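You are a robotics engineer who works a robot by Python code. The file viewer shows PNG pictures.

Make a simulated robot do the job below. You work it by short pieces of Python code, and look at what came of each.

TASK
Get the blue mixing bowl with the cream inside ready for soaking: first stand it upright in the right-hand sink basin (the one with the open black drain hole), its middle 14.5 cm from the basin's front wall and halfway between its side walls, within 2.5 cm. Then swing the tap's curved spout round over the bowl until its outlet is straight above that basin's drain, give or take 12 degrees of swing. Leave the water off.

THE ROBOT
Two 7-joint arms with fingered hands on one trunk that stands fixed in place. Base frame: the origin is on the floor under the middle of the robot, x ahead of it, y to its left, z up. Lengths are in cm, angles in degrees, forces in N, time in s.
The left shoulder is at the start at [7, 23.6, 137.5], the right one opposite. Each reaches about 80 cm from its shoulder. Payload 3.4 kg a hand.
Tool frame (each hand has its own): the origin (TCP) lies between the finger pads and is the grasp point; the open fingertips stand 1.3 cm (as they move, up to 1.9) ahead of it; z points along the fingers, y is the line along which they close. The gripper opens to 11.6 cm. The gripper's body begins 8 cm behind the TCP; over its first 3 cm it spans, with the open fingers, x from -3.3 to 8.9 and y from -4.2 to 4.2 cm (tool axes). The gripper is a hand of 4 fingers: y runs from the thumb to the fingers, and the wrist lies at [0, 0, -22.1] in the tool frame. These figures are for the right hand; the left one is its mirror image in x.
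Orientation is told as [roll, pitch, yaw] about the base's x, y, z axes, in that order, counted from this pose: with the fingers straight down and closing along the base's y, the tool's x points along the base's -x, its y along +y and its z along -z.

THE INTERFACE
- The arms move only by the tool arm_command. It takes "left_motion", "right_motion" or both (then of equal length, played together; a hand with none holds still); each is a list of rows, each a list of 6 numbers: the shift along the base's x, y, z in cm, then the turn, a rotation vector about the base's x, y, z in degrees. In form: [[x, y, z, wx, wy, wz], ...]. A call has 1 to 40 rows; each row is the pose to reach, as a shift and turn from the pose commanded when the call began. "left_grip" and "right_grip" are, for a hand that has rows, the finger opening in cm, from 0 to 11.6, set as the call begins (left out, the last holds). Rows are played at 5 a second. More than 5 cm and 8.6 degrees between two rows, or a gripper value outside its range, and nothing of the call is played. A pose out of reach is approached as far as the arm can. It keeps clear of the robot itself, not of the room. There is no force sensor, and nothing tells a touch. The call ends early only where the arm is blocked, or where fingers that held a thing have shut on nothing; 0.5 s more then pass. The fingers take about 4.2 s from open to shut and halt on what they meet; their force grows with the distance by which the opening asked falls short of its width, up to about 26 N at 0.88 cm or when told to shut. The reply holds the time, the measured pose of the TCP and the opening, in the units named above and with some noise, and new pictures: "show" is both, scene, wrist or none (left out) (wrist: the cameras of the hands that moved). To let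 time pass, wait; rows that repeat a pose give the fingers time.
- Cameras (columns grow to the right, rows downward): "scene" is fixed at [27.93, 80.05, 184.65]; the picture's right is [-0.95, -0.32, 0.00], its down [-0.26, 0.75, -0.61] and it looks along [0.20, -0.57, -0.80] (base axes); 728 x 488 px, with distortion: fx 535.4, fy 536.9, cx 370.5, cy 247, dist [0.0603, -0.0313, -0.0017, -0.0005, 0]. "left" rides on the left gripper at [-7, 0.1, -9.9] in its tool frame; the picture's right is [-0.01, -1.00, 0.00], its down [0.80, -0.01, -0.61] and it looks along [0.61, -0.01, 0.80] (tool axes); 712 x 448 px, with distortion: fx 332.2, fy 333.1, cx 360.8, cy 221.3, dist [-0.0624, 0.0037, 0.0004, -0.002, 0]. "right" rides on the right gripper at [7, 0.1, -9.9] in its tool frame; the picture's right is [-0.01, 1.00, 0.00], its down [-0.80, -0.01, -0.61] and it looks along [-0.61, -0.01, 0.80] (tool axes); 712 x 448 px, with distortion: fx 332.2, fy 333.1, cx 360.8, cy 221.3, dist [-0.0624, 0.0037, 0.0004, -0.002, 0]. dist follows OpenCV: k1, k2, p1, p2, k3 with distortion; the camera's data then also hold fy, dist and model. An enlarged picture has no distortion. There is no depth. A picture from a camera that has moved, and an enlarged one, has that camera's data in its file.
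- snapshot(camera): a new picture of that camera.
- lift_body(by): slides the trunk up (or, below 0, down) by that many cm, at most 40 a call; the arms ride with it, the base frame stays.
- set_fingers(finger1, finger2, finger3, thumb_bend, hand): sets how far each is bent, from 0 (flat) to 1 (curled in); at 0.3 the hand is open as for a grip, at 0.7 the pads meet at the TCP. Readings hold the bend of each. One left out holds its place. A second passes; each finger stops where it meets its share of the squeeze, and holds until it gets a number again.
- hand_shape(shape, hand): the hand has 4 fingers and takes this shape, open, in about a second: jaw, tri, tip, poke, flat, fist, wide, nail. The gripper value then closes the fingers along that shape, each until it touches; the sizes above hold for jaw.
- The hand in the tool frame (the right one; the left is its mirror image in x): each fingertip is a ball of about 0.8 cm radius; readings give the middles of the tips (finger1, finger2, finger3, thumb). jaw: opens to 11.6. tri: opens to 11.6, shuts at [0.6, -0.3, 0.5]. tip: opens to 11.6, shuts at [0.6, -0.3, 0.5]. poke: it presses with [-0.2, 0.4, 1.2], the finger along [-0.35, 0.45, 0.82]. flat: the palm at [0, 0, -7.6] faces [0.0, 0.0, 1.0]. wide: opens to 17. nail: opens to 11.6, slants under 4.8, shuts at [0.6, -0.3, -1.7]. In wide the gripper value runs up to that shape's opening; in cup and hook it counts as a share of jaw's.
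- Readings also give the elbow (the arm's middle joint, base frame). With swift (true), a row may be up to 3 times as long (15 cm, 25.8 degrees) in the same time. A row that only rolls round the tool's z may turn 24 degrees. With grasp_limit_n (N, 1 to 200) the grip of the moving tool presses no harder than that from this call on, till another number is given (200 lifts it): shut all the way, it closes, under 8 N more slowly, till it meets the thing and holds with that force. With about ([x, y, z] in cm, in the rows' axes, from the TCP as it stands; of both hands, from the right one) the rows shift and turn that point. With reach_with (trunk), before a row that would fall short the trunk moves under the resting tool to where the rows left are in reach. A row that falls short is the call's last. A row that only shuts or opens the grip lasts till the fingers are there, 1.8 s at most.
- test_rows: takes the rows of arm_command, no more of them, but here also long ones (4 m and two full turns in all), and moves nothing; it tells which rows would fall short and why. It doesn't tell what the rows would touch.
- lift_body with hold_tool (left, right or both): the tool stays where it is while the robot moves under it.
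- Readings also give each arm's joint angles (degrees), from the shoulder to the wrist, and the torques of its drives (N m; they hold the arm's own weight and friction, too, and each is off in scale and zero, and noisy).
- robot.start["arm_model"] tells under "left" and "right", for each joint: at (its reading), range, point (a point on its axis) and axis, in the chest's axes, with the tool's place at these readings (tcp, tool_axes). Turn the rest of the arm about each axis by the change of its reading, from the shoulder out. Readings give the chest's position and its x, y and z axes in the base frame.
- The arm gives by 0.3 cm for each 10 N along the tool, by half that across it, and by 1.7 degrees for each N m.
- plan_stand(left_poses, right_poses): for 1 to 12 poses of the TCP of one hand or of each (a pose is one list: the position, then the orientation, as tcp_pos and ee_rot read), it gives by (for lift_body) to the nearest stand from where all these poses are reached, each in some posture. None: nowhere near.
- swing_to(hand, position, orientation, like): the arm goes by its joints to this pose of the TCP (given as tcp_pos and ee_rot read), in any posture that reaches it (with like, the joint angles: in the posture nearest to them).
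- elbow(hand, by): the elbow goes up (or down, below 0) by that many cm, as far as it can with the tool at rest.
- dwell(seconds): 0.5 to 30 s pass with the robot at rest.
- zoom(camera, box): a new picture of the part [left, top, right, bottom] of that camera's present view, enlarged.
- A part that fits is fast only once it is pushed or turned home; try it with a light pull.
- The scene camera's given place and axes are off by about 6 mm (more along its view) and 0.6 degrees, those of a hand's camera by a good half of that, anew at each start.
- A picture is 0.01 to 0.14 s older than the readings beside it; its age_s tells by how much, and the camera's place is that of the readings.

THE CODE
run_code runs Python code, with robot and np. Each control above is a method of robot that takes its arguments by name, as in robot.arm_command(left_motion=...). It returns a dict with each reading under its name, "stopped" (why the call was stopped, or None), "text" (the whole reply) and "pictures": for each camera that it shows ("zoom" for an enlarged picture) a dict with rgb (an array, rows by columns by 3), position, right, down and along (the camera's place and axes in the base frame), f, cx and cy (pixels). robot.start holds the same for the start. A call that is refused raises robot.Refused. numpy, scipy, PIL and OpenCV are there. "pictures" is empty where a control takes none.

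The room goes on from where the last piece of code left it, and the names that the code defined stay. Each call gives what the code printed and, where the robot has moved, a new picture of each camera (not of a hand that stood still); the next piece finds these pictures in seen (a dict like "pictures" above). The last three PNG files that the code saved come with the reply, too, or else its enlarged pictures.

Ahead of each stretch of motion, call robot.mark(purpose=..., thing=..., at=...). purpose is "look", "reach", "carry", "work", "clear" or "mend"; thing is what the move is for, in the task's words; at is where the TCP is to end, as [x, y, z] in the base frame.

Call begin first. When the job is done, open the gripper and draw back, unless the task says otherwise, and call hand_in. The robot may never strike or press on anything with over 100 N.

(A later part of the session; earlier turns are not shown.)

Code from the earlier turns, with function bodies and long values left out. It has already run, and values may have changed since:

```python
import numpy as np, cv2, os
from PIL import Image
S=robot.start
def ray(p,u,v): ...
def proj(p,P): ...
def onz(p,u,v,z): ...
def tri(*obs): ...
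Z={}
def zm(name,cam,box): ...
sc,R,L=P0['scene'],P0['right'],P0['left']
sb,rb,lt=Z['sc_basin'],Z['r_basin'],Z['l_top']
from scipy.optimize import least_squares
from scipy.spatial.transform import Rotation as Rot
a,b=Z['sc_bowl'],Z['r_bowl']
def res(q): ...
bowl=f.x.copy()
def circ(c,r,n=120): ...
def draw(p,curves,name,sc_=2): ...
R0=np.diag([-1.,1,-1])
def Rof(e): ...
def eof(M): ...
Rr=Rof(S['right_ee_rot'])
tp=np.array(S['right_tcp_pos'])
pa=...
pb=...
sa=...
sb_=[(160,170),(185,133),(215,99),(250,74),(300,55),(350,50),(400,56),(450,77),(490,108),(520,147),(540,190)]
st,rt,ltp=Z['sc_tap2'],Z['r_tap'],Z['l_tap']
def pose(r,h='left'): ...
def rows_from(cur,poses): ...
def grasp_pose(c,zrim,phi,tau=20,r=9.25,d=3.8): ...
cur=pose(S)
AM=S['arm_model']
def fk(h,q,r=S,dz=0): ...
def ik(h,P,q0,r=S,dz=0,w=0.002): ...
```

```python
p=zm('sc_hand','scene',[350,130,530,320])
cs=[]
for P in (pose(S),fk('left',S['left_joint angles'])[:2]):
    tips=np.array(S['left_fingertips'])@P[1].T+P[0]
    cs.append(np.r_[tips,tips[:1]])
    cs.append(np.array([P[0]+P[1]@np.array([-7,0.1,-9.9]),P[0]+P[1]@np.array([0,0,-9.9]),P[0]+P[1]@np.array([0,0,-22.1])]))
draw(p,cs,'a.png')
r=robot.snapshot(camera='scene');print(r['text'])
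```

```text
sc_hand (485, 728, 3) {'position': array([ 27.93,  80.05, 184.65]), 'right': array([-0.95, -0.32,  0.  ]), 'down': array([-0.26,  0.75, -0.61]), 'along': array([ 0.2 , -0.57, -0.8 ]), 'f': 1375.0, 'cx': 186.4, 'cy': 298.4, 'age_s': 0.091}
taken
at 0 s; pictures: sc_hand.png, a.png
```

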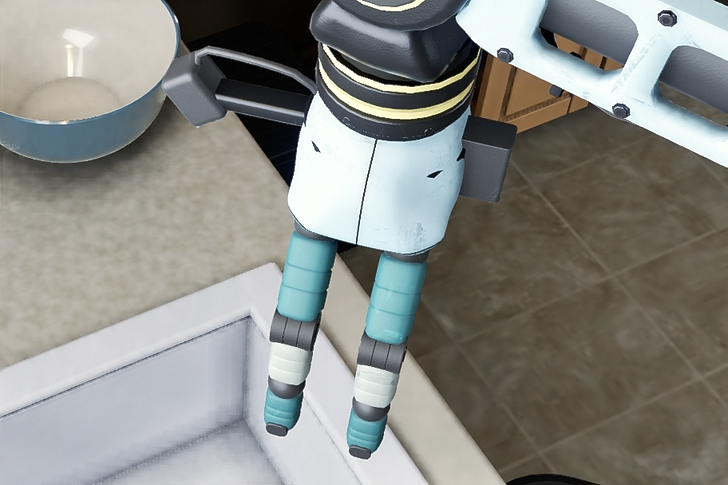

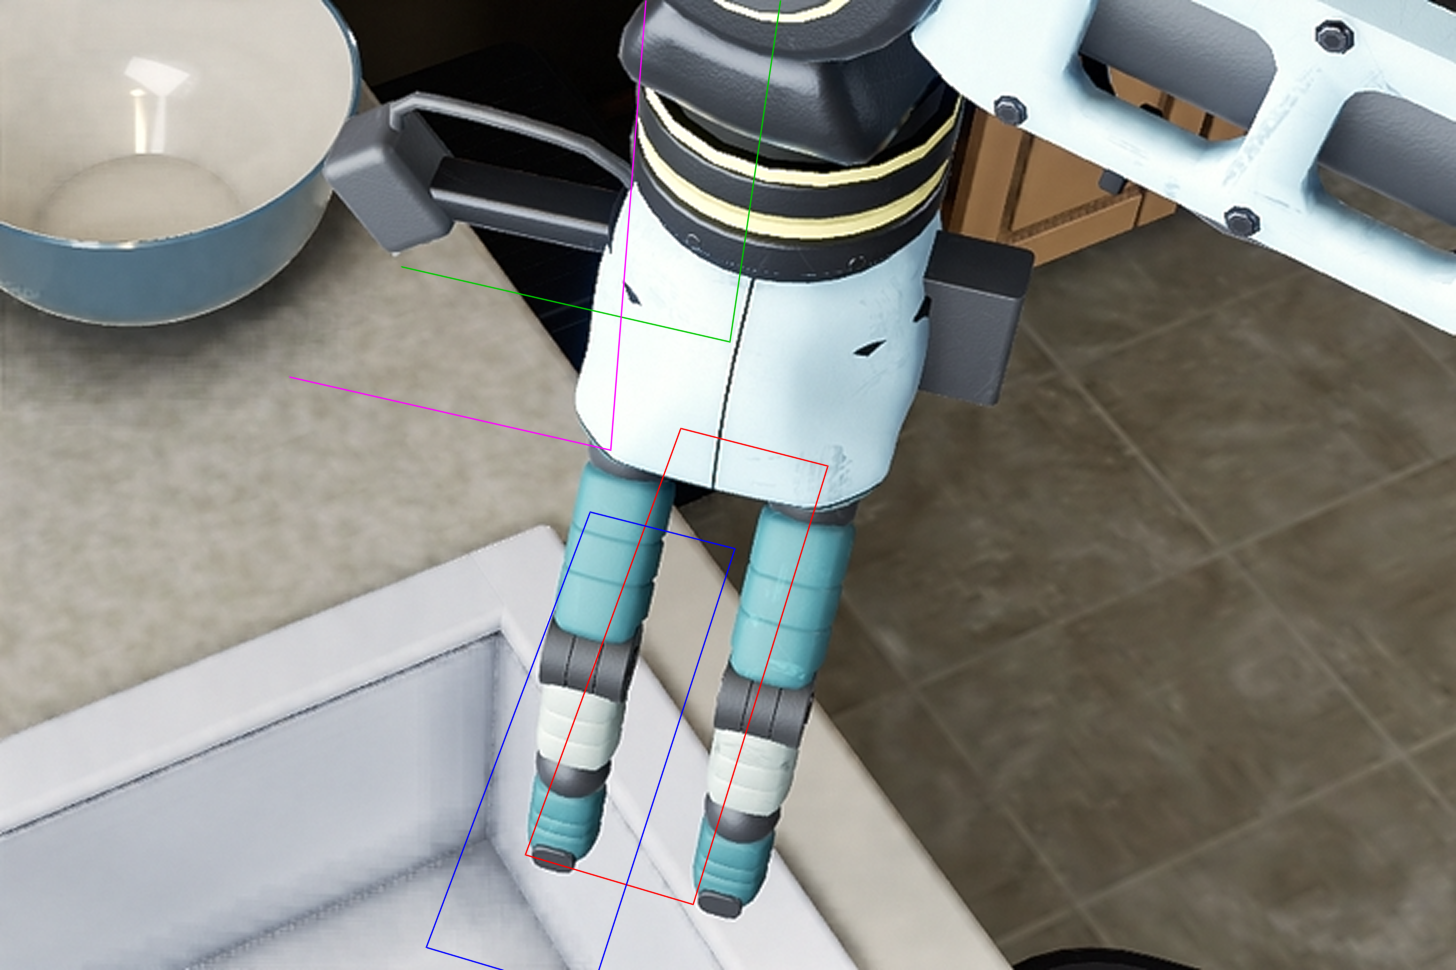

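```python
def pl6(P): return list(map(float,np.r_[P[0],eof(P[1])]))
for phi in (140,155):
    g=grasp_pose(bowl,101.5,phi,tau=17); pre=(g[0]-9*g[1][:,2],g[1]); pl=grasp_pose([42.7,36.3],85.4,95,tau=17)
    for n,P in(('pre',pre),('g',g),('up',(pl[0]+[0,0,23],pl[1])),('pl',pl)):
        print(phi,n,robot.plan_stand(left_poses=[pl6(P)])['text'],'|',robot.test_rows(left_motion=rows_from(cur,[P]))['text'].split('\n')[0])
    for via in ([38,40,115],[40,36,108],[45,35,110]):
        print(via,robot.test_rows(left_motion=rows_from(cur,[(np.array(via,float),Rof([-5,0,15])),pre,g]))['text'].split('\n')[0])
```

```text
140 pre by: -10.0 | left hand would fall short: row 1 (row 1: joint 1, 2 at its end (1 is at the shoulder); short by 12.3 cm and 12.0 degrees; another posture of the arm reaches the last pose; with reach_with the robot looks for a place from which the rows are in reach)
140 g by: -20.0 | left hand would fall short: row 1 (row 1: joint 1, 2 at its end (1 is at the shoulder); short by 19.3 cm and 17.0 degrees; another posture of the arm reaches the last pose; with reach_with the robot looks for a place from which the rows are in reach)
140 up by: 0.0 | every row is in reach
140 pl by: -30.0 | every row is in reach
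[38, 40, 115] every row is in reach
[40, 36, 108] every row is in reach
[45, 35, 110] left hand would fall short: row 2, 3 (row 2: joint 1, 2 at its end (1 is at the shoulder); short by 14.3 cm and 16.0 degrees; another posture of the arm reaches the last pose; with reach_with the robot looks for a place from which the rows are in reach)
155 pre by: -10.0 | left hand would fall short: row 1 (row 1: joint 1, 2 at its end (1 is at the shoulder); short by 13.5 cm and 16.0 degrees; another posture of the arm reaches the last pose; with reach_with the robot looks for a place from which the rows are in reach)
155 g by: -20.0 | left hand would fall short: row 1 (row 1: joint 1, 2 at its end (1 is at the shoulder); short by 20.0 cm and 22.0 degrees; another posture of the arm reaches the last pose; with reach_with the robot looks for a place from which the rows are in reach)
155 up by: 0.0 | every row is in reach
155 pl by: -30.0 | every row is in reach
[38, 40, 115] every row is in reach
[40, 36, 108] every row is in reach
[45, 35, 110] left hand would fall short: row 2, 3 (row 2: joint 1, 2 at its end (1 is at the shoulder); short by 15.2 cm and 21.0 degrees; another posture of the arm reaches the last pose; with reach_with the robot looks for a place from which the rows are in reach)
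at 0 s; pictures: scene
```

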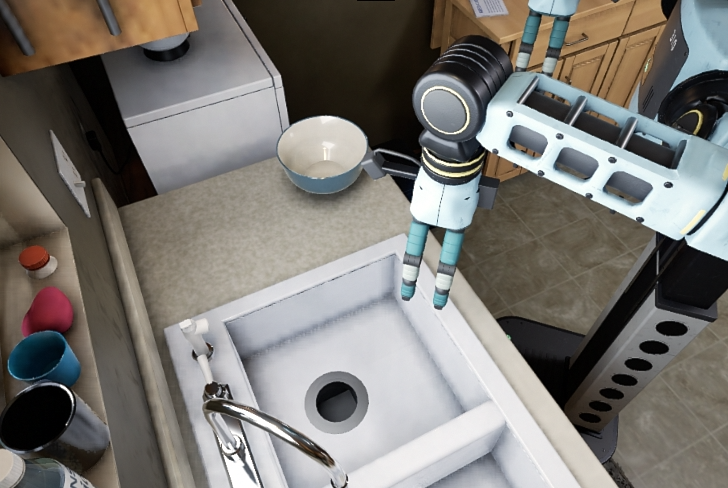

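```python
from scipy.spatial.transform import Slerp
from math import comb
def bez(pts,t):
    pts=np.array(pts,float);n=len(pts)-1
    return sum(comb(n,i)*((1-t)**(n-i)*t**i)[:,None]*pts[i] for i in range(n+1))
def ease(n):
    t=np.arange(1,n+1)/n; return .35*t+.65*(3*t*t-2*t**3)
def path(pts,M0,M1,n):
    tt=np.linspace(0,1,400);B=bez(pts,tt);s=np.r_[0,np.cumsum(np.linalg.norm(np.diff(B,axis=0),axis=1))];s/=s[-1]
    e=ease(n);Pp=bez(pts,np.interp(e,s,tt));sl=Slerp([0,1],Rot.from_matrix([M0,M1]))
    return [(Pp[i],sl(min(e[i],1)).as_matrix()) for i in range(n)]
def steps(rows):
    r=np.r_[np.zeros((1,6)),rows];d=np.diff(r,axis=0);return np.linalg.norm(d[:,:3],axis=1).max(),np.linalg.norm(d[:,3:],axis=1).max()
PHI,TAU=148,18
g=grasp_pose(bowl,101.5,PHI,tau=TAU,r=8.95,d=5); pre=(g[0]-10*g[1][:,2],g[1]); pl=grasp_pose([42.7,36.3],85.4,100,tau=TAU,r=8.95,d=5)
ps=path([cur[0],[36,42,108],[48,25,109],pre[0]],cur[1],pre[1],20)
rows=rows_from(cur,ps);print(steps(rows),g[0],pre[0],pl[0]);print(np.array([p for p,_ in ps]))
print(robot.test_rows(left_motion=rows+rows_from(cur,[g,(g[0]+[0,0,8],g[1]),(pl[0]+[0,0,24],pl[1]),(pl[0]+[0,0,10],pl[1]),pl]))['text'])
```

```text
(np.float64(3.990941115631392), np.float64(3.990408902564455)) [60.4   1.31 96.5 ] [ 57.78   2.94 106.01] [41.15 45.11 80.4 ]
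[[ 33.5   41.83 132.09]
 [ 33.75  41.76 130.23]
 [ 34.14  41.57 127.93]
 [ 34.71  41.16 125.27]
 [ 35.53  40.42 122.36]
 [ 36.66  39.22 119.39]
 [ 38.12  37.46 116.57]
 [ 39.87  35.13 114.11]
 [ 41.82  32.34 112.15]
 [ 43.84  29.24 110.66]
 [ 45.86  25.98 109.56]
 [ 47.81  22.66 108.75]
 [ 49.65  19.37 108.14]
 [ 51.36  16.2  107.67]
 [ 52.91  13.19 107.28]
 [ 54.29  10.43 106.94]
 [ 55.48   7.96 106.65]
 [ 56.47   5.85 106.39]
 [ 57.24   4.16 106.17]
 [ 57.78   2.94 106.01]]
every row is in reach
left fingertips at the last pose, as now bent (base frame): [[42.2, 51.7, 77.6], [38.4, 51.1, 77.6], [40.6, 38.7, 81.7], [44.4, 39.4, 81.7]]
at 0 s; pictures: scene
```

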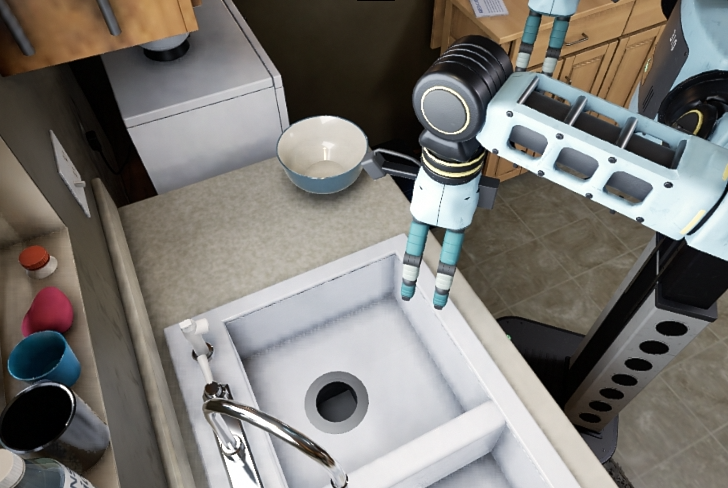

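```python
def ST(P): P=np.array(P);return np.stack([(P[...,0]+P[...,1])/2**.5,(P[...,1]-P[...,0])/2**.5,P[...,2]],-1)
for z in (125,130,135,140,145,150):
    print(z,[ST(onz(sc,u,v,z)) for u,v in((0,76),(198,31))],onz(sc,198,31,z))
print(ST(np.array([p-22.1*M[:,2] for p,M in ps])))
zm('cab','scene',[0,0,240,160])
```

```text
125 [array([ 98.99, -67.31, 125.  ]), array([ 63.45, -66.83, 125.  ])] [ 92.13  -2.39 125.  ]
130 [array([ 97.09, -58.58, 130.  ]), array([ 64.54, -58.14, 130.  ])] [ 86.75   4.52 130.  ]
135 [array([ 95.2 , -49.85, 135.  ]), array([ 65.62, -49.45, 135.  ])] [ 81.36  11.43 135.  ]
140 [array([ 93.3 , -41.12, 140.  ]), array([ 66.7 , -40.76, 140.  ])] [ 75.98  18.34 140.  ]
145 [array([ 91.4 , -32.38, 145.  ]), array([ 67.78, -32.07, 145.  ])] [ 70.6   25.25 145.  ]
150 [array([ 89.5 , -23.65, 150.  ]), array([ 68.86, -23.38, 150.  ])] [ 65.22  32.16 150.  ]
[[ 53.23   5.86 154.19]
 [ 53.42   5.86 152.33]
 [ 53.62   5.73 150.03]
 [ 53.79   5.36 147.35]
 [ 53.9    4.64 144.43]
 [ 53.88   3.41 141.43]
 [ 53.68   1.58 138.57]
 [ 53.25  -0.84 136.07]
 [ 52.6   -3.72 134.05]
 [ 51.76  -6.86 132.49]
 [ 50.76 -10.13 131.31]
 [ 49.64 -13.4  130.41]
 [ 48.46 -16.6  129.71]
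 [ 47.23 -19.66 129.14]
 [ 46.01 -22.52 128.65]
 [ 44.83 -25.14 128.23]
 [ 43.74 -27.46 127.85]
 [ 42.78 -29.43 127.51]
 [ 41.98 -31.   127.24]
 [ 41.4  -32.12 127.03]]
cab (485, 728, 3) {'position': array([ 27.93,  80.05, 184.65]), 'right': array([-0.95, -0.32,  0.  ]), 'down': array([-0.26,  0.75, -0.61]), 'along': array([ 0.2 , -0.57, -0.8 ]), 'f': 1644.9, 'cx': 1117.4, 'cy': 744.3, 'age_s': 0.091}
at 0 s; pictures: cab.png
```

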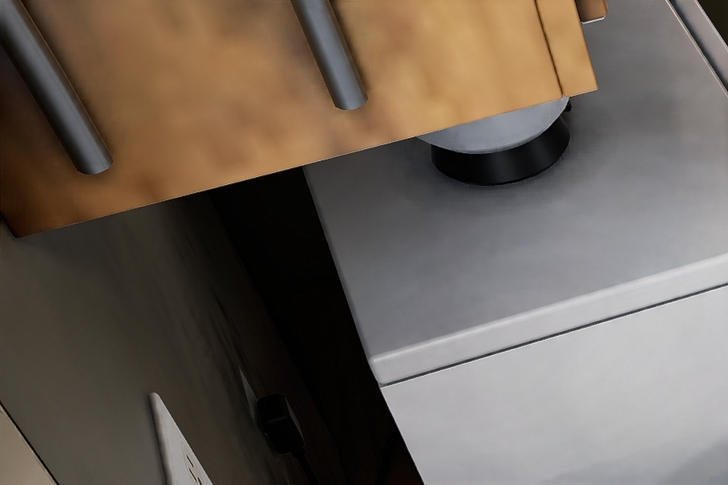

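```python
robot.mark(purpose='reach',thing='blue mixing bowl',at=[float(x) for x in g[0]])
r=robot.arm_command(left_motion=rows,left_grip=4.6,show='both');print(r['text']);cmd=pre;r1=r
print(pose(r)[0]-pre[0],eof(pre[1]))
```

```text
clock: 5.0
left_tcp_pos: [57.66, 3.09, 105.98]
left_ee_rot: [-18.1, 0.2, 58.2]
left_width: 4.61
left_shape: jaw
left_bend: [0.54, 0.54, 0.54, 0.54]
left_fingertips: [[-1.82, 3.15, 0.4], [1.82, 3.15, 0.37], [1.92, -3.11, 0.45], [-1.91, -3.13, 0.53]]
left_joint angles: [51.5, 11.9, -50.6, 71.2, -137.5, 82.5, 9.7]
left_joint torques: [10.89, -0.46, 4.4, 4.43, -0.09, -0.31, 0.05]
left_elbow: [29.49, 27.3, 122.04]
right_tcp_pos: [27.92, 3.32, 135.67]
right_ee_rot: [-0.3, -0.8, -0.1]
right_width: 11.6
right_shape: jaw
right_bend: [0.3, 0.3, 0.3, 0.3]
right_fingertips: [[1.87, 6.51, 0.45], [-1.93, 6.6, 0.42], [-1.91, -6.58, 0.51], [1.94, -6.57, 0.47]]
right_joint angles: [113.1, 5.8, -74.9, 99.6, 116.3, -103.1, 9.8]
right_joint torques: [9.01, 0.68, 5.0, -2.29, 0.03, -0.07, 0.08]
right_elbow: [32.13, -23.63, 148.88]
left joints allow a turn about the tool's z of: [200.0, -170.0]
trunk travel left (down, up): [-88.2, 5.8]
chest position: [-1.76, -2.1, 138.44]
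chest axes: [[0.9999, -0.0002, 0.0124], [0.0, 0.9999, 0.0151], [-0.0124, -0.0151, 0.9998]]
[-0.12  0.15 -0.03] [-18.   0.  58.]
at 5 s; pictures: scene, left
```

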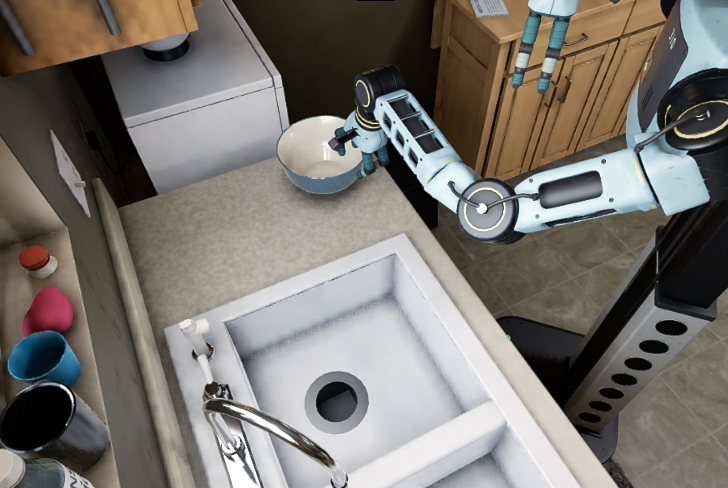

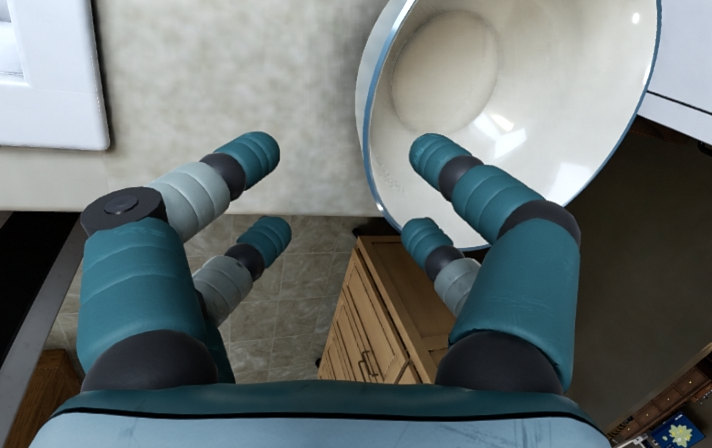

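```python
L1=r1['pictures']['left'];P1=pose(r1)
tips=np.array(r1['left_fingertips'])@P1[1].T+P1[0]
def ballc(p,c,rad=.8):
    d=c-p['position'];d/=np.linalg.norm(d);e1=np.cross(d,[0,0,1.]);e1/=np.linalg.norm(e1);e2=np.cross(d,e1);t=np.linspace(0,6.29,40)[:,None]
    return c+rad*(np.cos(t)*e1+np.sin(t)*e2)
draw(L1,[circ([68,-3.4,101.5],10.33),circ([68,-3.4,92.55],4.85)]+[ballc(L1,t) for t in tips]+[np.array([[44.95,7.74,92.48]]),np.array([[45.29,13.42,92.21]])],'a.png')
p=zm('r_b1','right',[250,170,450,330]); draw(p,[circ([68,-3.4,101.5],10.33)]+[ballc(p,t) for t in tips],'b.png')
p=zm('s_b1','scene',[265,90,415,200]); draw(p,[circ([68,-3.4,101.5],10.33)]+[ballc(p,t) for t in tips],'c.png')
Image.open('a.png').save('a.png');Image.open('b.png').save('b.png')
```

```text
r_b1 (449, 712, 3) {'position': array([ 20.91,   3.59, 145.41]), 'right': array([ 0.01,  1.  , -0.01]), 'down': array([ 0.79, -0.  ,  0.62]), 'along': array([ 0.62, -0.01, -0.79]), 'f': 924.5, 'cx': 385.8, 'cy': 143.5, 'age_s': 0.096}
s_b1 (485, 728, 3) {'position': array([ 27.93,  80.05, 184.65]), 'right': array([-0.95, -0.32,  0.  ]), 'down': array([-0.26,  0.75, -0.61]), 'along': array([ 0.2 , -0.57, -0.8 ]), 'f': 2388.3, 'cx': 499.2, 'cy': 693.5, 'age_s': 0.109}
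at 5 s; pictures: c.png, a.png, b.png
```

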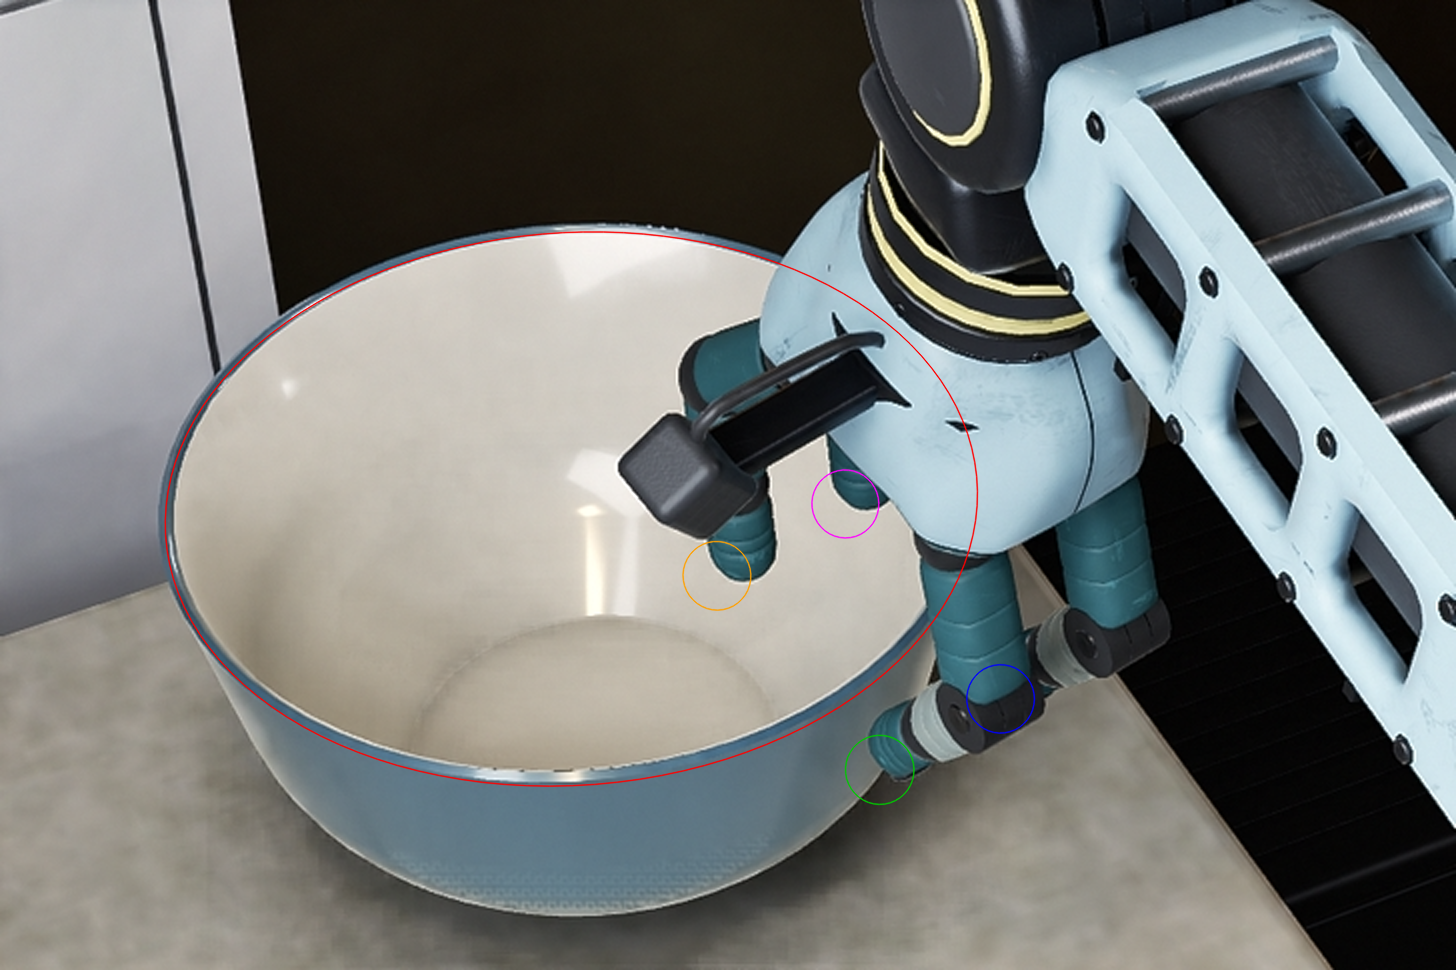

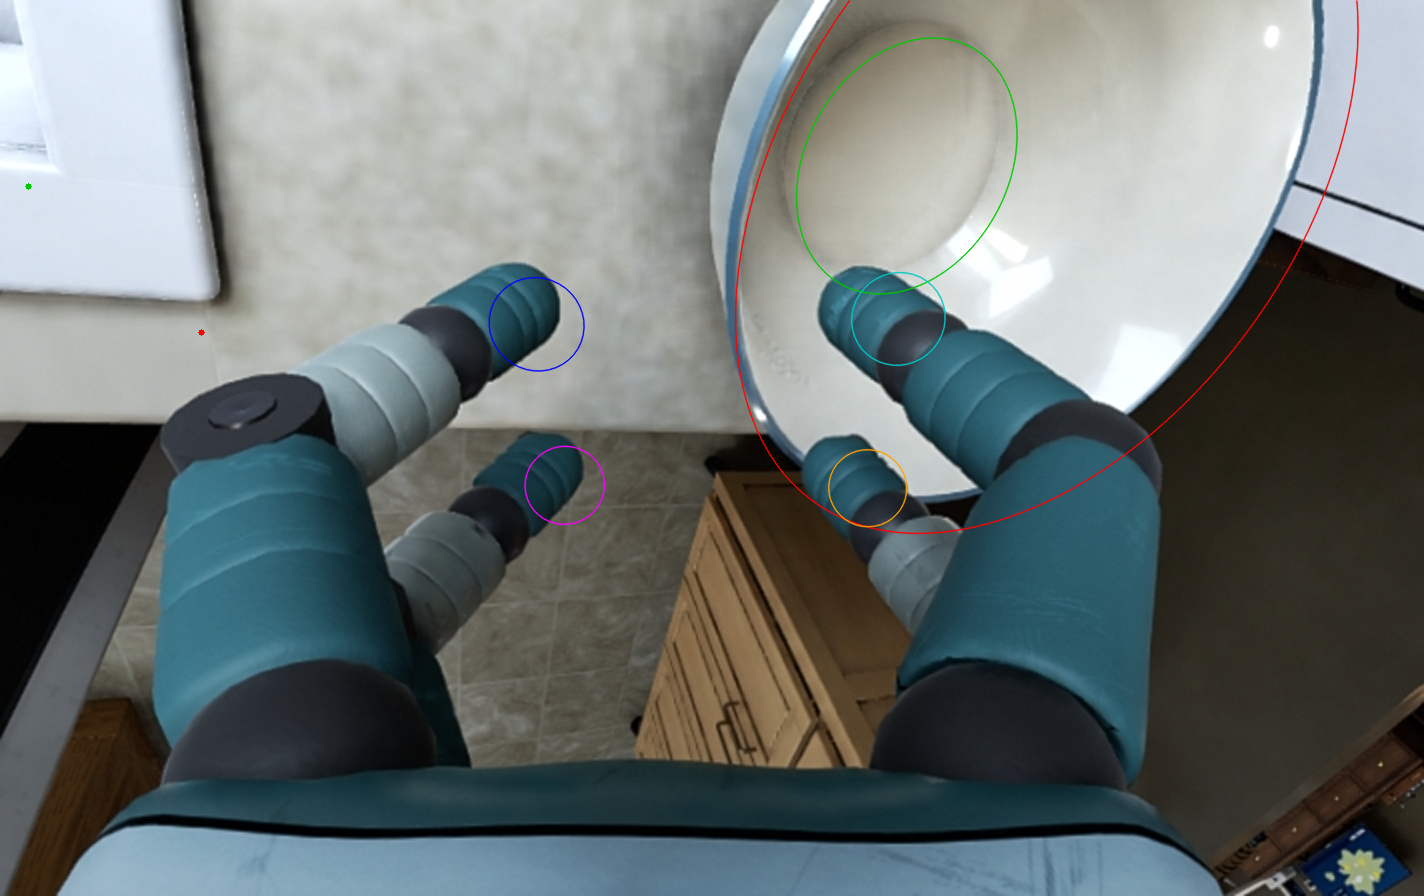

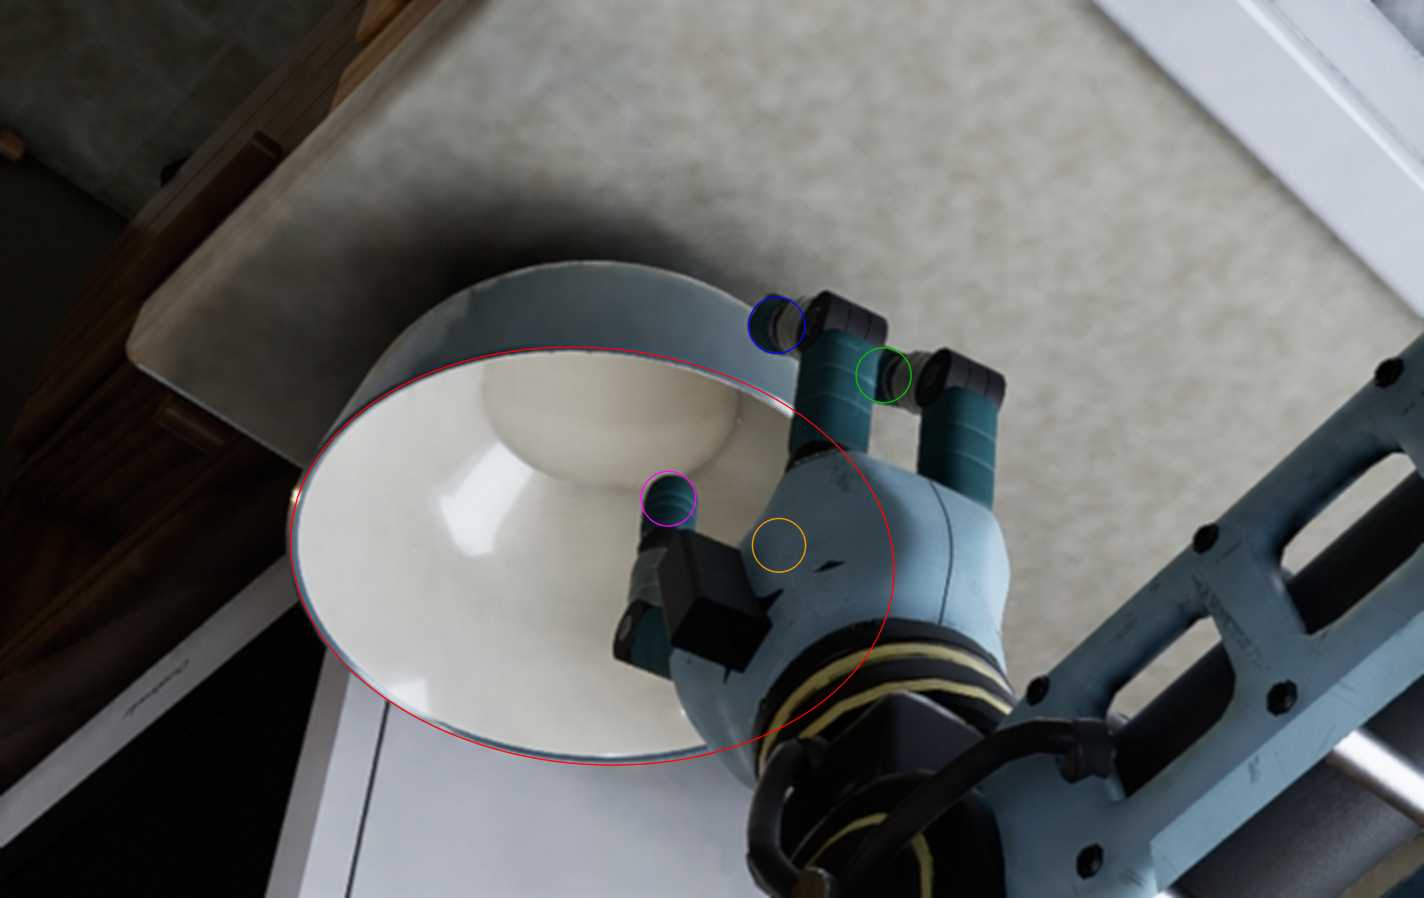

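```python
def corr(p,x):
    B=np.stack([p['right'],p['down'],p['along']],1);q=dict(p)
    q['position']=p['position']+B@x[:3];B2=B@Rot.from_rotvec(x[3:6],degrees=True).as_matrix()
    q['right'],q['down'],q['along']=B2.T;return q
def h2(u,v): return ((u+.5)/2-.5,(v+.5)/2-.5)
def tipsof(r,h): P=pose(r,h);return np.array(r[h+'_fingertips'])@P[1].T+P[0]
tl0,tr0,tl1=tipsof(S,'left'),tipsof(S,'right'),tipsof(r1,'left')
# cam idx 0 scene 1 right 2 left
known=[(2,L1,tl1[0],h2(513,308)),(2,L1,tl1[1],h2(543,470)),(2,L1,tl1[2],h2(841,473)),(2,L1,tl1[3],h2(864,311)),
(0,Z['s_b1'],tl1[0],h2(902,745)),(0,Z['s_b1'],tl1[2],h2(865,477)),(0,Z['s_b1'],tl1[3],h2(743,549)),
(1,Z['r_b1'],tl1[1],h2(778,324)),(1,Z['r_b1'],tl1[2],h2(670,501)),
(1,R,tr0[3],h2(335,308)),(1,R,tr0[2],h2(402,481)),(1,R,tr0[0],h2(1125,305)),(1,R,tr0[1],h2(1060,476)),
(2,L,tl0[0],h2(318,308)),(2,L,tl0[1],h2(379,470)),(2,L,tl0[2],h2(1003,476)),(2,L,tl0[3],h2(1058,318)),
(0,Z['sc_hand'],tl0[0],h2(562,833)),(0,Z['sc_hand'],tl0[1],h2(728,880))]
free={'oFR':([44.95,7.74,92.48],[(0,sb,(416,24)),(1,rb,(122,260)),(2,L1,h2(219,301))]),
'iFR':([45.3,13.4,92.2],[(0,sb,(401,62)),(1,rb,(174,264)),(2,L1,h2(50,164))]),
'drain':([48.6,42.1,75.4],[(0,sb,(294,330.5)),(1,rb,(357.5,233))]),
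'outlet':([38.5,63.5,107.9],[(0,st,(617,451)),(2,ltp,(400,75))]),
'collar':([57.7,61.5,96.5],[(0,st,(220,316)),(1,rt,(482,232))])}
pl1=[h2(*x) for x in[(815,0),(770,80),(740,170),(727,270),(735,370),(762,435),(795,468),(945,503),(1135,410),(1220,320),(1280,220),(1313,120),(1323,20)]]
rims=[(0,a,pa),(1,b,pb),(2,L1,pl1)]
def perp(p,uv,X):
    o,d=ray(p,*uv);w=X-o;return w-d*(w@d)
def resb(x):
    c=x[:18].reshape(3,6);X=x[18:-4].reshape(-1,3);bw=x[-4:];r=[]
    r+=list(c[0]/[.6,.6,1,.6,.6,.6])+list(c[1]/[.35,.35,.5,.35,.35,.35])+list(c[2]/[.35,.35,.5,.35,.35,.35])
    for i,p,P,uv in known: r+=list(perp(corr(p,c[i]),uv,P)/.12)
    for k,(n,(x0,ob)) in enumerate(free.items()):
        for i,p,uv in ob: r+=list(perp(corr(p,c[i]),uv,X[k])/(.4 if n=='collar' else .2))
    for i,p,pts in rims:
        q=corr(p,c[i]);r+=[(np.hypot(*(onz(q,u,v,bw[2])[:2]-bw[:2]))-bw[3])/.25 for u,v in pts]
    return np.array(r)
x0=np.r_[np.zeros(18),np.ravel([v[0] for v in free.values()]),bowl]
f=least_squares(resb,x0);CC=f.x[:18].reshape(3,6);print(CC,f.cost,len(f.fun))
FP=dict(zip(free,f.x[18:-4].reshape(-1,3)));print(FP,f.x[-4:]);bowl=f.x[-4:].copy()
q=corr(L1,CC[2]);draw(q,[circ(bowl[:3],bowl[3]),circ(bowl[:3]-[0,0,9],4.85)]+[ballc(q,t) for t in tl1]+[FP['oFR'][None],FP['iFR'][None]],'a.png')
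```

```text
[[-0.7   0.51  0.59  0.    0.02  0.3 ]
 [-0.28  0.1   0.46  0.1   0.17  0.08]
 [ 0.54  0.23 -0.19  0.08  0.07 -0.04]] 12.706354803688749 164
{'oFR': array([45.63,  7.65, 91.22]), 'iFR': array([45.87, 13.5 , 91.22]), 'drain': array([49.2, 42.4, 74.6]), 'outlet': array([ 38.86,  63.76, 107.08]), 'collar': array([58.28, 61.84, 96.06])} [ 68.67  -3.52 100.71  10.4 ]
at 5 s; pictures: a.png
```

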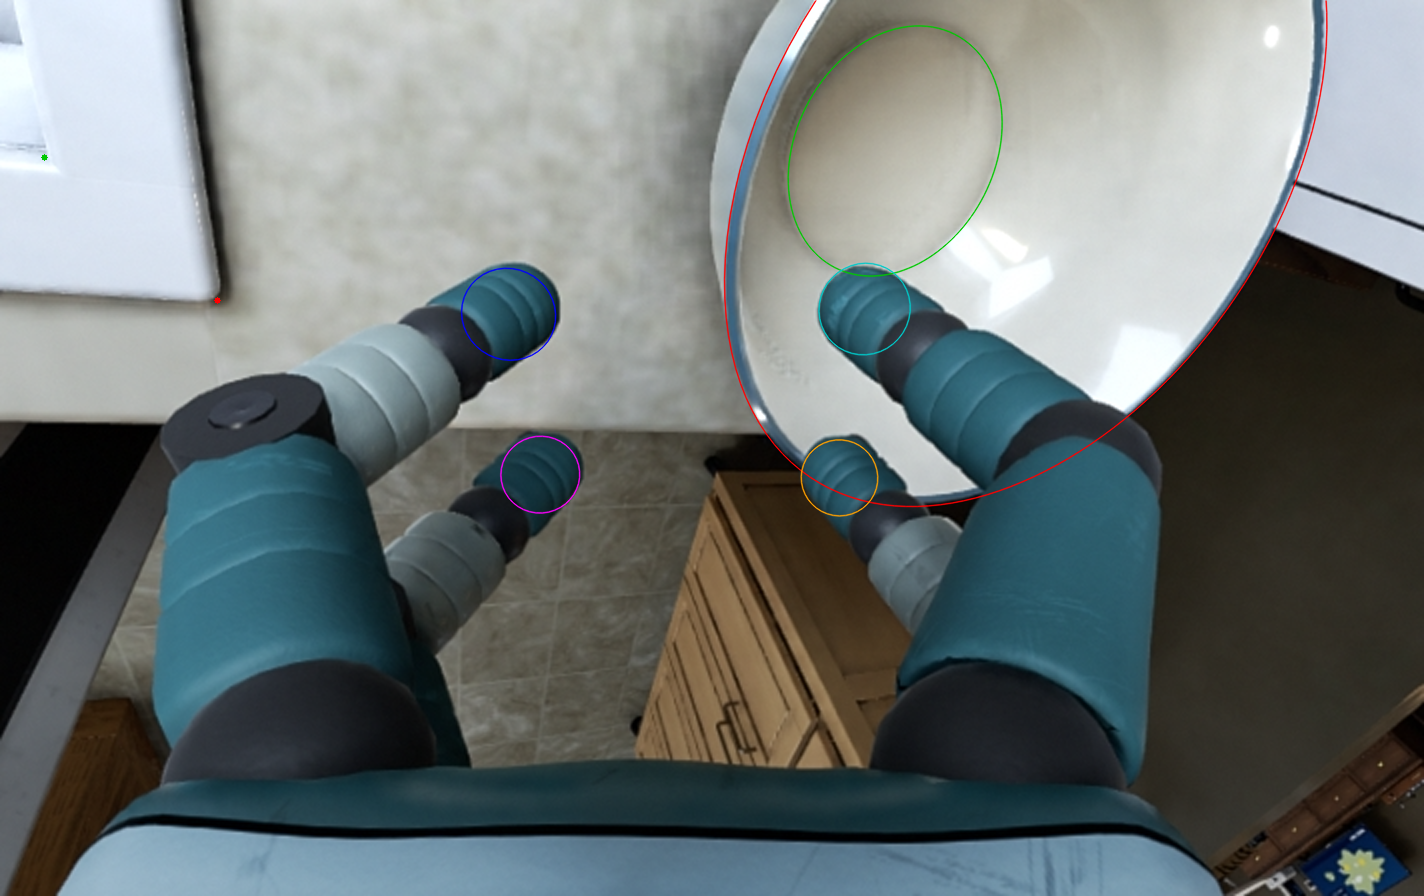

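```python
TAU=22;GR,GD=8.2,6.3
g=grasp_pose(bowl,bowl[2],PHI,tau=TAU,r=GR,d=GD)
ps=path([cmd[0],g[0]],cmd[1],g[1],8);rows=rows_from(cmd,ps);print(steps(rows),g[0])
t=robot.test_rows(left_motion=rows)['text'];print(t)
if t.startswith('every'):
    robot.mark(purpose='reach',thing='blue mixing bowl',at=[float(x) for x in g[0]])
    r=robot.arm_command(left_motion=rows);cmd=g;print(r['stopped'],r['left_tcp_pos'],r['left_ee_rot'],r['left_joint torques'])
    if not r['stopped'] and np.linalg.norm(pose(r)[0]-g[0])<.6:
        r=robot.arm_command(left_motion=[[0]*6],left_grip=0,show='both');r2=r
    print(r['text'])
```

```text
(np.float64(2.02759015701602), np.float64(0.6523437499999993)) [61.71  0.82 94.41]
every row is in reach
left fingertips at the last pose, as now bent (base frame): [[60.6, 4.1, 92.6], [58.6, 0.9, 92.6], [63.5, -2.1, 94.9], [65.5, 1.1, 94.8]]
None [61.8, 1.06, 94.47] [-22.2, 0.1, 58.2] [12.74, -2.48, 1.71, 4.07, 0.01, -0.37, 0.05]
clock: 9.7
left_tcp_pos: [61.94, 1.0, 94.37]
left_ee_rot: [-22.5, 0.1, 58.3]
left_width: 0.6
left_shape: jaw
left_bend: [0.71, 0.71, 0.71, 0.68]
left_fingertips: [[-1.91, 0.63, 0.35], [1.97, 0.73, 0.32], [1.91, -0.68, 0.3], [-1.78, -0.84, 0.32]]
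left_joint angles: [53.2, -3.7, -52.0, 31.6, -138.6, 54.2, -3.9]
left_joint torques: [12.12, -1.21, 2.02, 4.24, 0.01, -0.1, 0.06]
left_elbow: [29.78, 19.8, 122.62]
right_tcp_pos: [27.96, 3.34, 135.66]
right_ee_rot: [-0.3, -0.8, -0.1]
right_width: 11.6
right_shape: jaw
right_bend: [0.3, 0.3, 0.3, 0.3]
right_fingertips: [[1.87, 6.51, 0.45], [-1.93, 6.6, 0.42], [-1.91, -6.58, 0.51], [1.94, -6.57, 0.47]]
right_joint angles: [113.2, 5.7, -74.9, 99.5, 116.3, -103.2, 9.9]
right_joint torques: [9.43, 1.65, 5.19, -1.96, 0.07, -0.06, 0.12]
right_elbow: [32.3, -23.85, 148.95]
left joints allow a turn about the tool's z of: [180.0, -180.0]
trunk travel left (down, up): [-88.2, 5.8]
chest position: [-1.53, -2.01, 138.21]
chest axes: [[0.9999, -0.0002, 0.0115], [0.0, 0.9999, 0.0151], [-0.0115, -0.0151, 0.9998]]
at 10 s; pictures: scene, left
```

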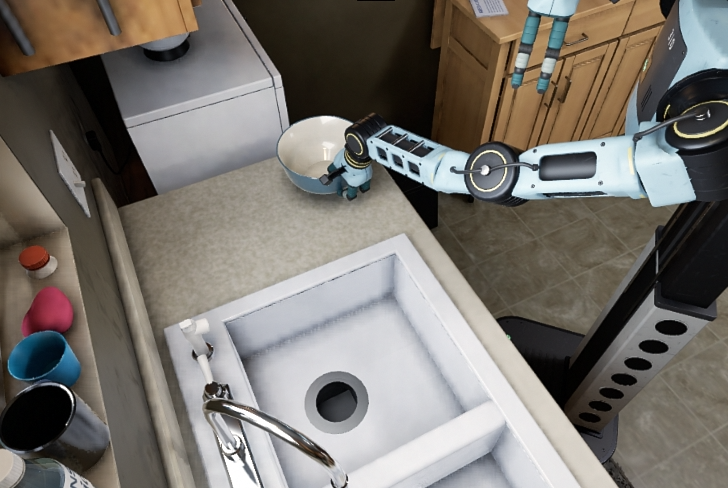

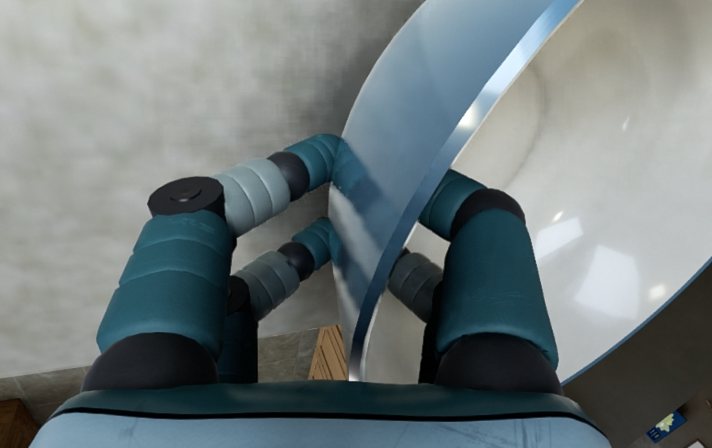

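```python
pl=grasp_pose([43.2,36.6],84.5,97,tau=TAU,r=GR,d=GD)
robot.mark(purpose='carry',thing='blue mixing bowl',at=[float(x) for x in pl[0]])
up=(g[0]+[-1.5,2,8],g[1])
ps=path([cmd[0],cmd[0]+[0,0,5],up[0]],cmd[1],up[1],8);rows=rows_from(cmd,ps)
r=robot.arm_command(left_motion=rows,show='both');cmd=up;r3=r;print(r['text'])
zm('r_b2','right',[250,170,450,330]);zm('s_b2','scene',[260,80,420,210]);
```

```text
clock: 12.0
left_tcp_pos: [60.28, 3.02, 102.37]
left_ee_rot: [-21.3, 0.2, 58.4]
left_width: 0.66
left_shape: jaw
left_bend: [0.72, 0.71, 0.71, 0.68]
left_fingertips: [[-1.9, 0.61, 0.16], [1.87, 0.69, 0.31], [1.91, -0.68, 0.3], [-1.78, -0.84, 0.32]]
left_joint angles: [50.0, 9.0, -49.9, 62.2, -140.0, 72.9, 5.2]
left_joint torques: [14.92, -1.62, 5.67, 6.69, 0.0, -1.2, 0.09]
left_elbow: [29.0, 25.63, 121.73]
right_tcp_pos: [28.06, 3.42, 135.67]
right_ee_rot: [-0.3, -0.7, -0.1]
right_width: 11.6
right_shape: jaw
right_bend: [0.3, 0.3, 0.3, 0.3]
right_fingertips: [[1.87, 6.51, 0.45], [-1.93, 6.6, 0.42], [-1.91, -6.58, 0.51], [1.94, -6.57, 0.47]]
right_joint angles: [113.1, 5.9, -74.8, 100.0, 116.4, -103.1, 10.0]
right_joint torques: [9.61, 1.53, 5.04, -2.01, 0.08, -0.07, 0.12]
right_elbow: [31.95, -23.57, 148.99]
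left joints allow a turn about the tool's z of: [190.0, -170.0]
trunk travel left (down, up): [-88.2, 5.8]
chest position: [-1.47, -1.91, 138.23]
chest axes: [[0.9999, -0.0001, 0.0105], [0.0, 0.9999, 0.0143], [-0.0105, -0.0143, 0.9998]]
r_b2 (449, 712, 3) {'position': array([ 20.89,   3.55, 145.41]), 'right': array([ 0.01,  1.  , -0.  ]), 'down': array([ 0.79, -0.01,  0.62]), 'along': array([ 0.62, -0.01, -0.79]), 'f': 924.5, 'cx': 385.8, 'cy': 143.5, 'age_s': 0.092}
s_b2 (485, 728, 3) {'position': array([ 27.93,  80.05, 184.65]), 'right': array([-0.95, -0.32,  0.  ]), 'down': array([-0.26,  0.75, -0.61]), 'along': array([ 0.2 , -0.57, -0.8 ]), 'f': 2021.4, 'cx': 478.4, 'cy': 624.0, 'age_s': 0.105}
at 12 s; pictures: scene, left, r_b2.png, s_b2.png
```

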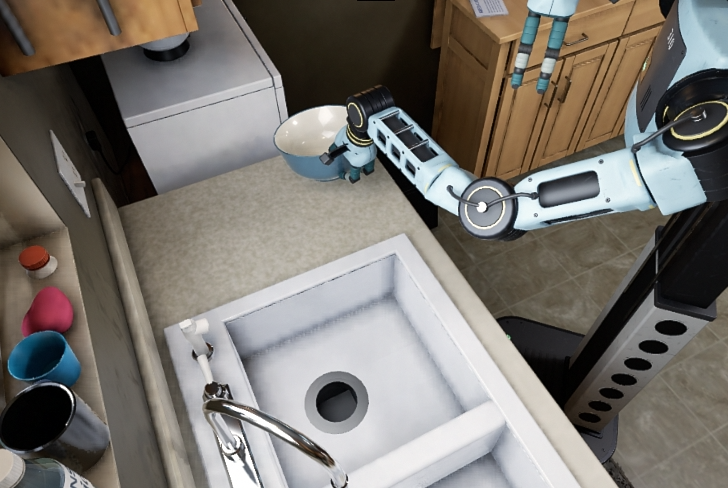

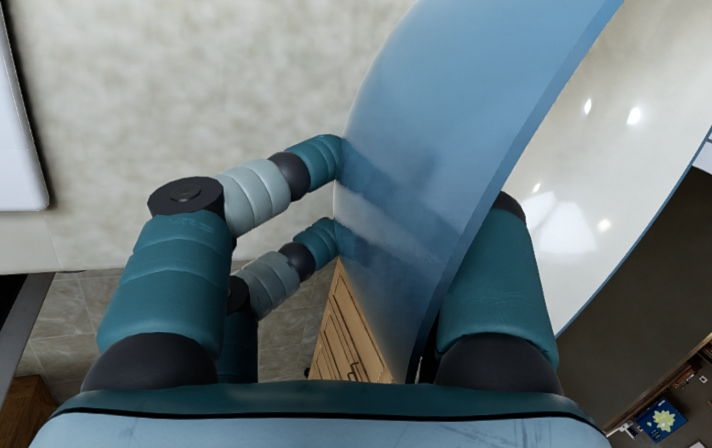

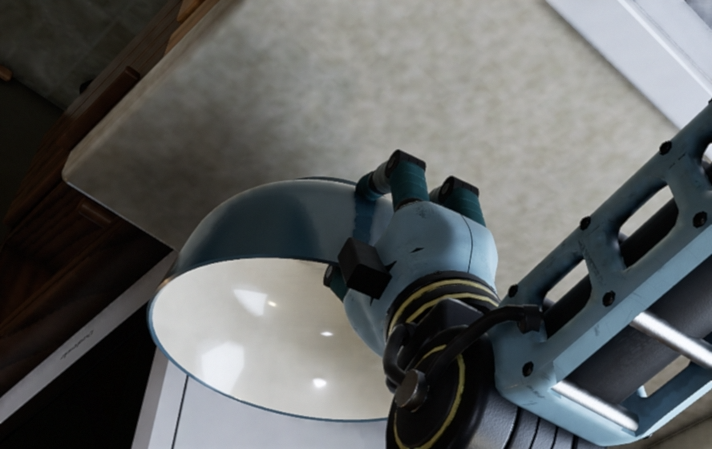

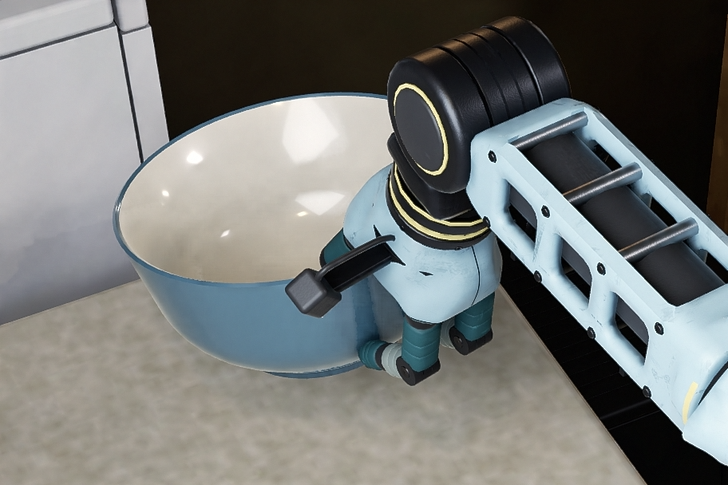

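```python
def fit_rim(obs,c0,Rr=10.38):
    def f(x):
        n=np.array([x[3],x[4],1]);n/=np.linalg.norm(n);r=[]
        for p,pts in obs:
            for u,v in pts:
                o,d=ray(p,u,v);X=o+d*((x[:3]-o)@n)/(d@n);r.append((np.linalg.norm(X-x[:3])-Rr)*abs(d@n)**.5)
        return r
    s=least_squares(f,np.r_[c0,0,0]);n=np.r_[s.x[3:],1];n/=np.linalg.norm(n)
    return s.x[:3],n,np.abs(s.fun).max()
c,n,e=fit_rim([(corr(Z['s_b2'],CC[0]),[(385,94),(330,92),(270,101),(210,120),(160,148),(125,185),(113,218),(122,248),(150,269),(200,284),(250,287),(285,285)]),
 (corr(Z['r_b2'],CC[1]),[(325,261),(270,255),(220,259),(180,273),(155,293),(147,316),(156,346),(185,374),(230,399),(290,416),(340,422),(385,421)])],[68,-2,106])
print(c,n,np.degrees(np.arccos(n[2])),e);P3=pose(r3);cb,nb=P3[1].T@(c-P3[0]),P3[1].T@n;print(cb,nb)
P2=pose(r2);print(P2[1].T@(bowl[:3]-P2[0]),P2[1].T@[0,0,1])
sbc,rbc,ltc=corr(sb,CC[0]),corr(rb,CC[1]),corr(lt,CC[2])
for nme,p,u,v in [('FR',sbc,401,62),('BR',sbc,90,187),('FL',sbc,575,327),('FLL',sbc,603,368),('back edge',sbc,208,482),('front edge',sbc,683,484),('rFR',rbc,174,264),('r BL',rbc,628,268),('r front',rbc,478,1),('r back',rbc,516,333),('l FL',ltc,613,215),('l FLL',ltc,585,243),('l front',ltc,412,399),('l BLL',ltc,129,222),('l back',ltc,213,37)]:
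    print(nme,ST(onz(p,u,v,91.3)))
for nme,p,u,v in [('fFR',sbc,397,137),('f right',sbc,125,252),('f front',sbc,529,349),('r fBL',rbc,531,218),('r fleft',rbc,444,34),('r fBR',rbc,303,368),('l fFL',ltc,611,171),('l ffront',ltc,711,76)]:
    print(nme,ST(onz(p,u,v,74.5)))
print({k:ST(v) for k,v in FP.items()})
```

```text
[ 68.09  -2.25 106.47] [ 0.18 -0.11  0.98] 12.137622692870623 0.10082697902725125
[  0.41 -10.26  -0.4 ] [ 0.   -0.55 -0.83]
[ 0.32 -9.91 -2.76] [ 0.   -0.38 -0.92]
FR [ 42.03 -22.6   91.3 ]
BR [ 79.75 -22.73  91.3 ]
FL [41.93 13.41 91.3 ]
FLL [41.82 17.96 91.3 ]
back edge [79.18 10.81 91.3 ]
front edge [41.49 29.7  91.3 ]
rFR [ 42.2  -22.94  91.3 ]
r BL [79.3  12.88 91.3 ]
r front [41.94 10.15 91.3 ]
r back [79.54  0.96 91.3 ]
l FL [42.16 13.23 91.3 ]
l FLL [41.95 17.83 91.3 ]
l front [42.18 53.43 91.3 ]
l BLL [79.67 53.42 91.3 ]
l back [79.72 28.25 91.3 ]
fFR [ 41.9  -22.75  74.5 ]
f right [ 79.1  -22.93  74.5 ]
f front [41.7   9.04 74.5 ]
r fBL [80.11 13.23 74.5 ]
r fleft [49.94 13.38 74.5 ]
r fBR [ 80.47 -22.75  74.5 ]
l fFL [41.96 13.19 74.5 ]
l ffront [41.76 -3.62 74.5 ]
{'oFR': array([ 37.68, -26.86,  91.22]), 'iFR': array([ 41.98, -22.89,  91.22]), 'drain': array([64.77, -4.81, 74.6 ]), 'outlet': array([ 72.56,  17.61, 107.08]), 'collar': array([84.94,  2.52, 96.06])}
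at 12 s; pictures: none, as the robot has not moved
```

```python
TG=np.array([(56.45+4.8)/2**.5,(56.45-4.8)/2**.5,84.5])
Mpl=Rof([-TAU,0,7]);cb0=P2[1].T@(bowl[:3]-P2[0])
ppl=TG-Rof([-22.5,0.1,7.3])@cb0; print(TG,ppl)
uo=np.array([np.cos(np.radians(97)),np.sin(np.radians(97)),0])
e1=np.array([1.,0,0]);e2=np.cross(nb,e1);tt=np.linspace(0,2*np.pi,36)[:,None]
BP=np.concatenate([cb-d*nb+rr*(np.cos(tt)*e1+np.sin(tt)*e2) for d,rr in[(0,10.4),(2,10),(4,9.55),(6,8.9),(8,7.5),(9,6.3),(10,5.3)]])
HP=np.array([[x,y,z] for x in(-3.3,3.3) for y,z in((5.6,-3.3),(4.2,-8),(4.2,-11),(2.5,-15),(4.5,-19))]+[[-8.9,1.5,-9.9],[5.8,1,-10],[5.8,1,-14]])
def clear(W):
    q=ST(W);dz=q[:,2]-91.4;din=np.min([q[:,0]-41.95,79.4-q[:,0],q[:,1]+22.85,13.3-q[:,1]],0)
    d=np.where(din>0,np.where(dz>0,np.hypot(din,dz),din),dz);return round(float(d.min()),1)
over=(np.r_[(ppl-uo)[:2],97.5],Mpl)
ps=path([cmd[0],[56,14,105],[42.5,42,107],over[0]],cmd[1],over[1],22);rows=rows_from(cmd,ps);print(steps(rows))
print([clear(BP@M.T+p) for p,M in ps])
print([(z,clear(BP@Mpl.T+np.r_[over[0][:2],z]),clear(HP@Mpl.T+np.r_[ppl[:2],z])) for z in(94,90,86,82,78)])
print(robot.test_rows(left_motion=rows+rows_from(cmd,[(ppl+[0,0,12],Mpl)]))['text'])
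```

```text
[43.31 36.52 84.5 ] [42.59 44.6  78.16]
(np.float64(2.8280574864682544), np.float64(3.065364387678443))
[4.6, 4.8, 5.1, 5.3, 5.6, 5.9, 6.1, 6.3, 6.4, 6.5, 6.5, 6.5, 6.3, 6.0, 6.2, 7.1, 7.7, 8.1, 7.7, 7.1, 6.4, 5.9]
[(94, 4.4, 6.0), (90, 3.1, 4.8), (86, 2.7, 4.4), (82, 2.7, 3.5), (78, 2.7, 2.7)]
every row is in reach
left fingertips at the last pose, as now bent (base frame): [[44.6, 45.5, 89.5], [40.9, 45.1, 89.3], [41.0, 43.8, 89.9], [44.7, 44.2, 89.9]]
at 12 s; pictures: scene
```

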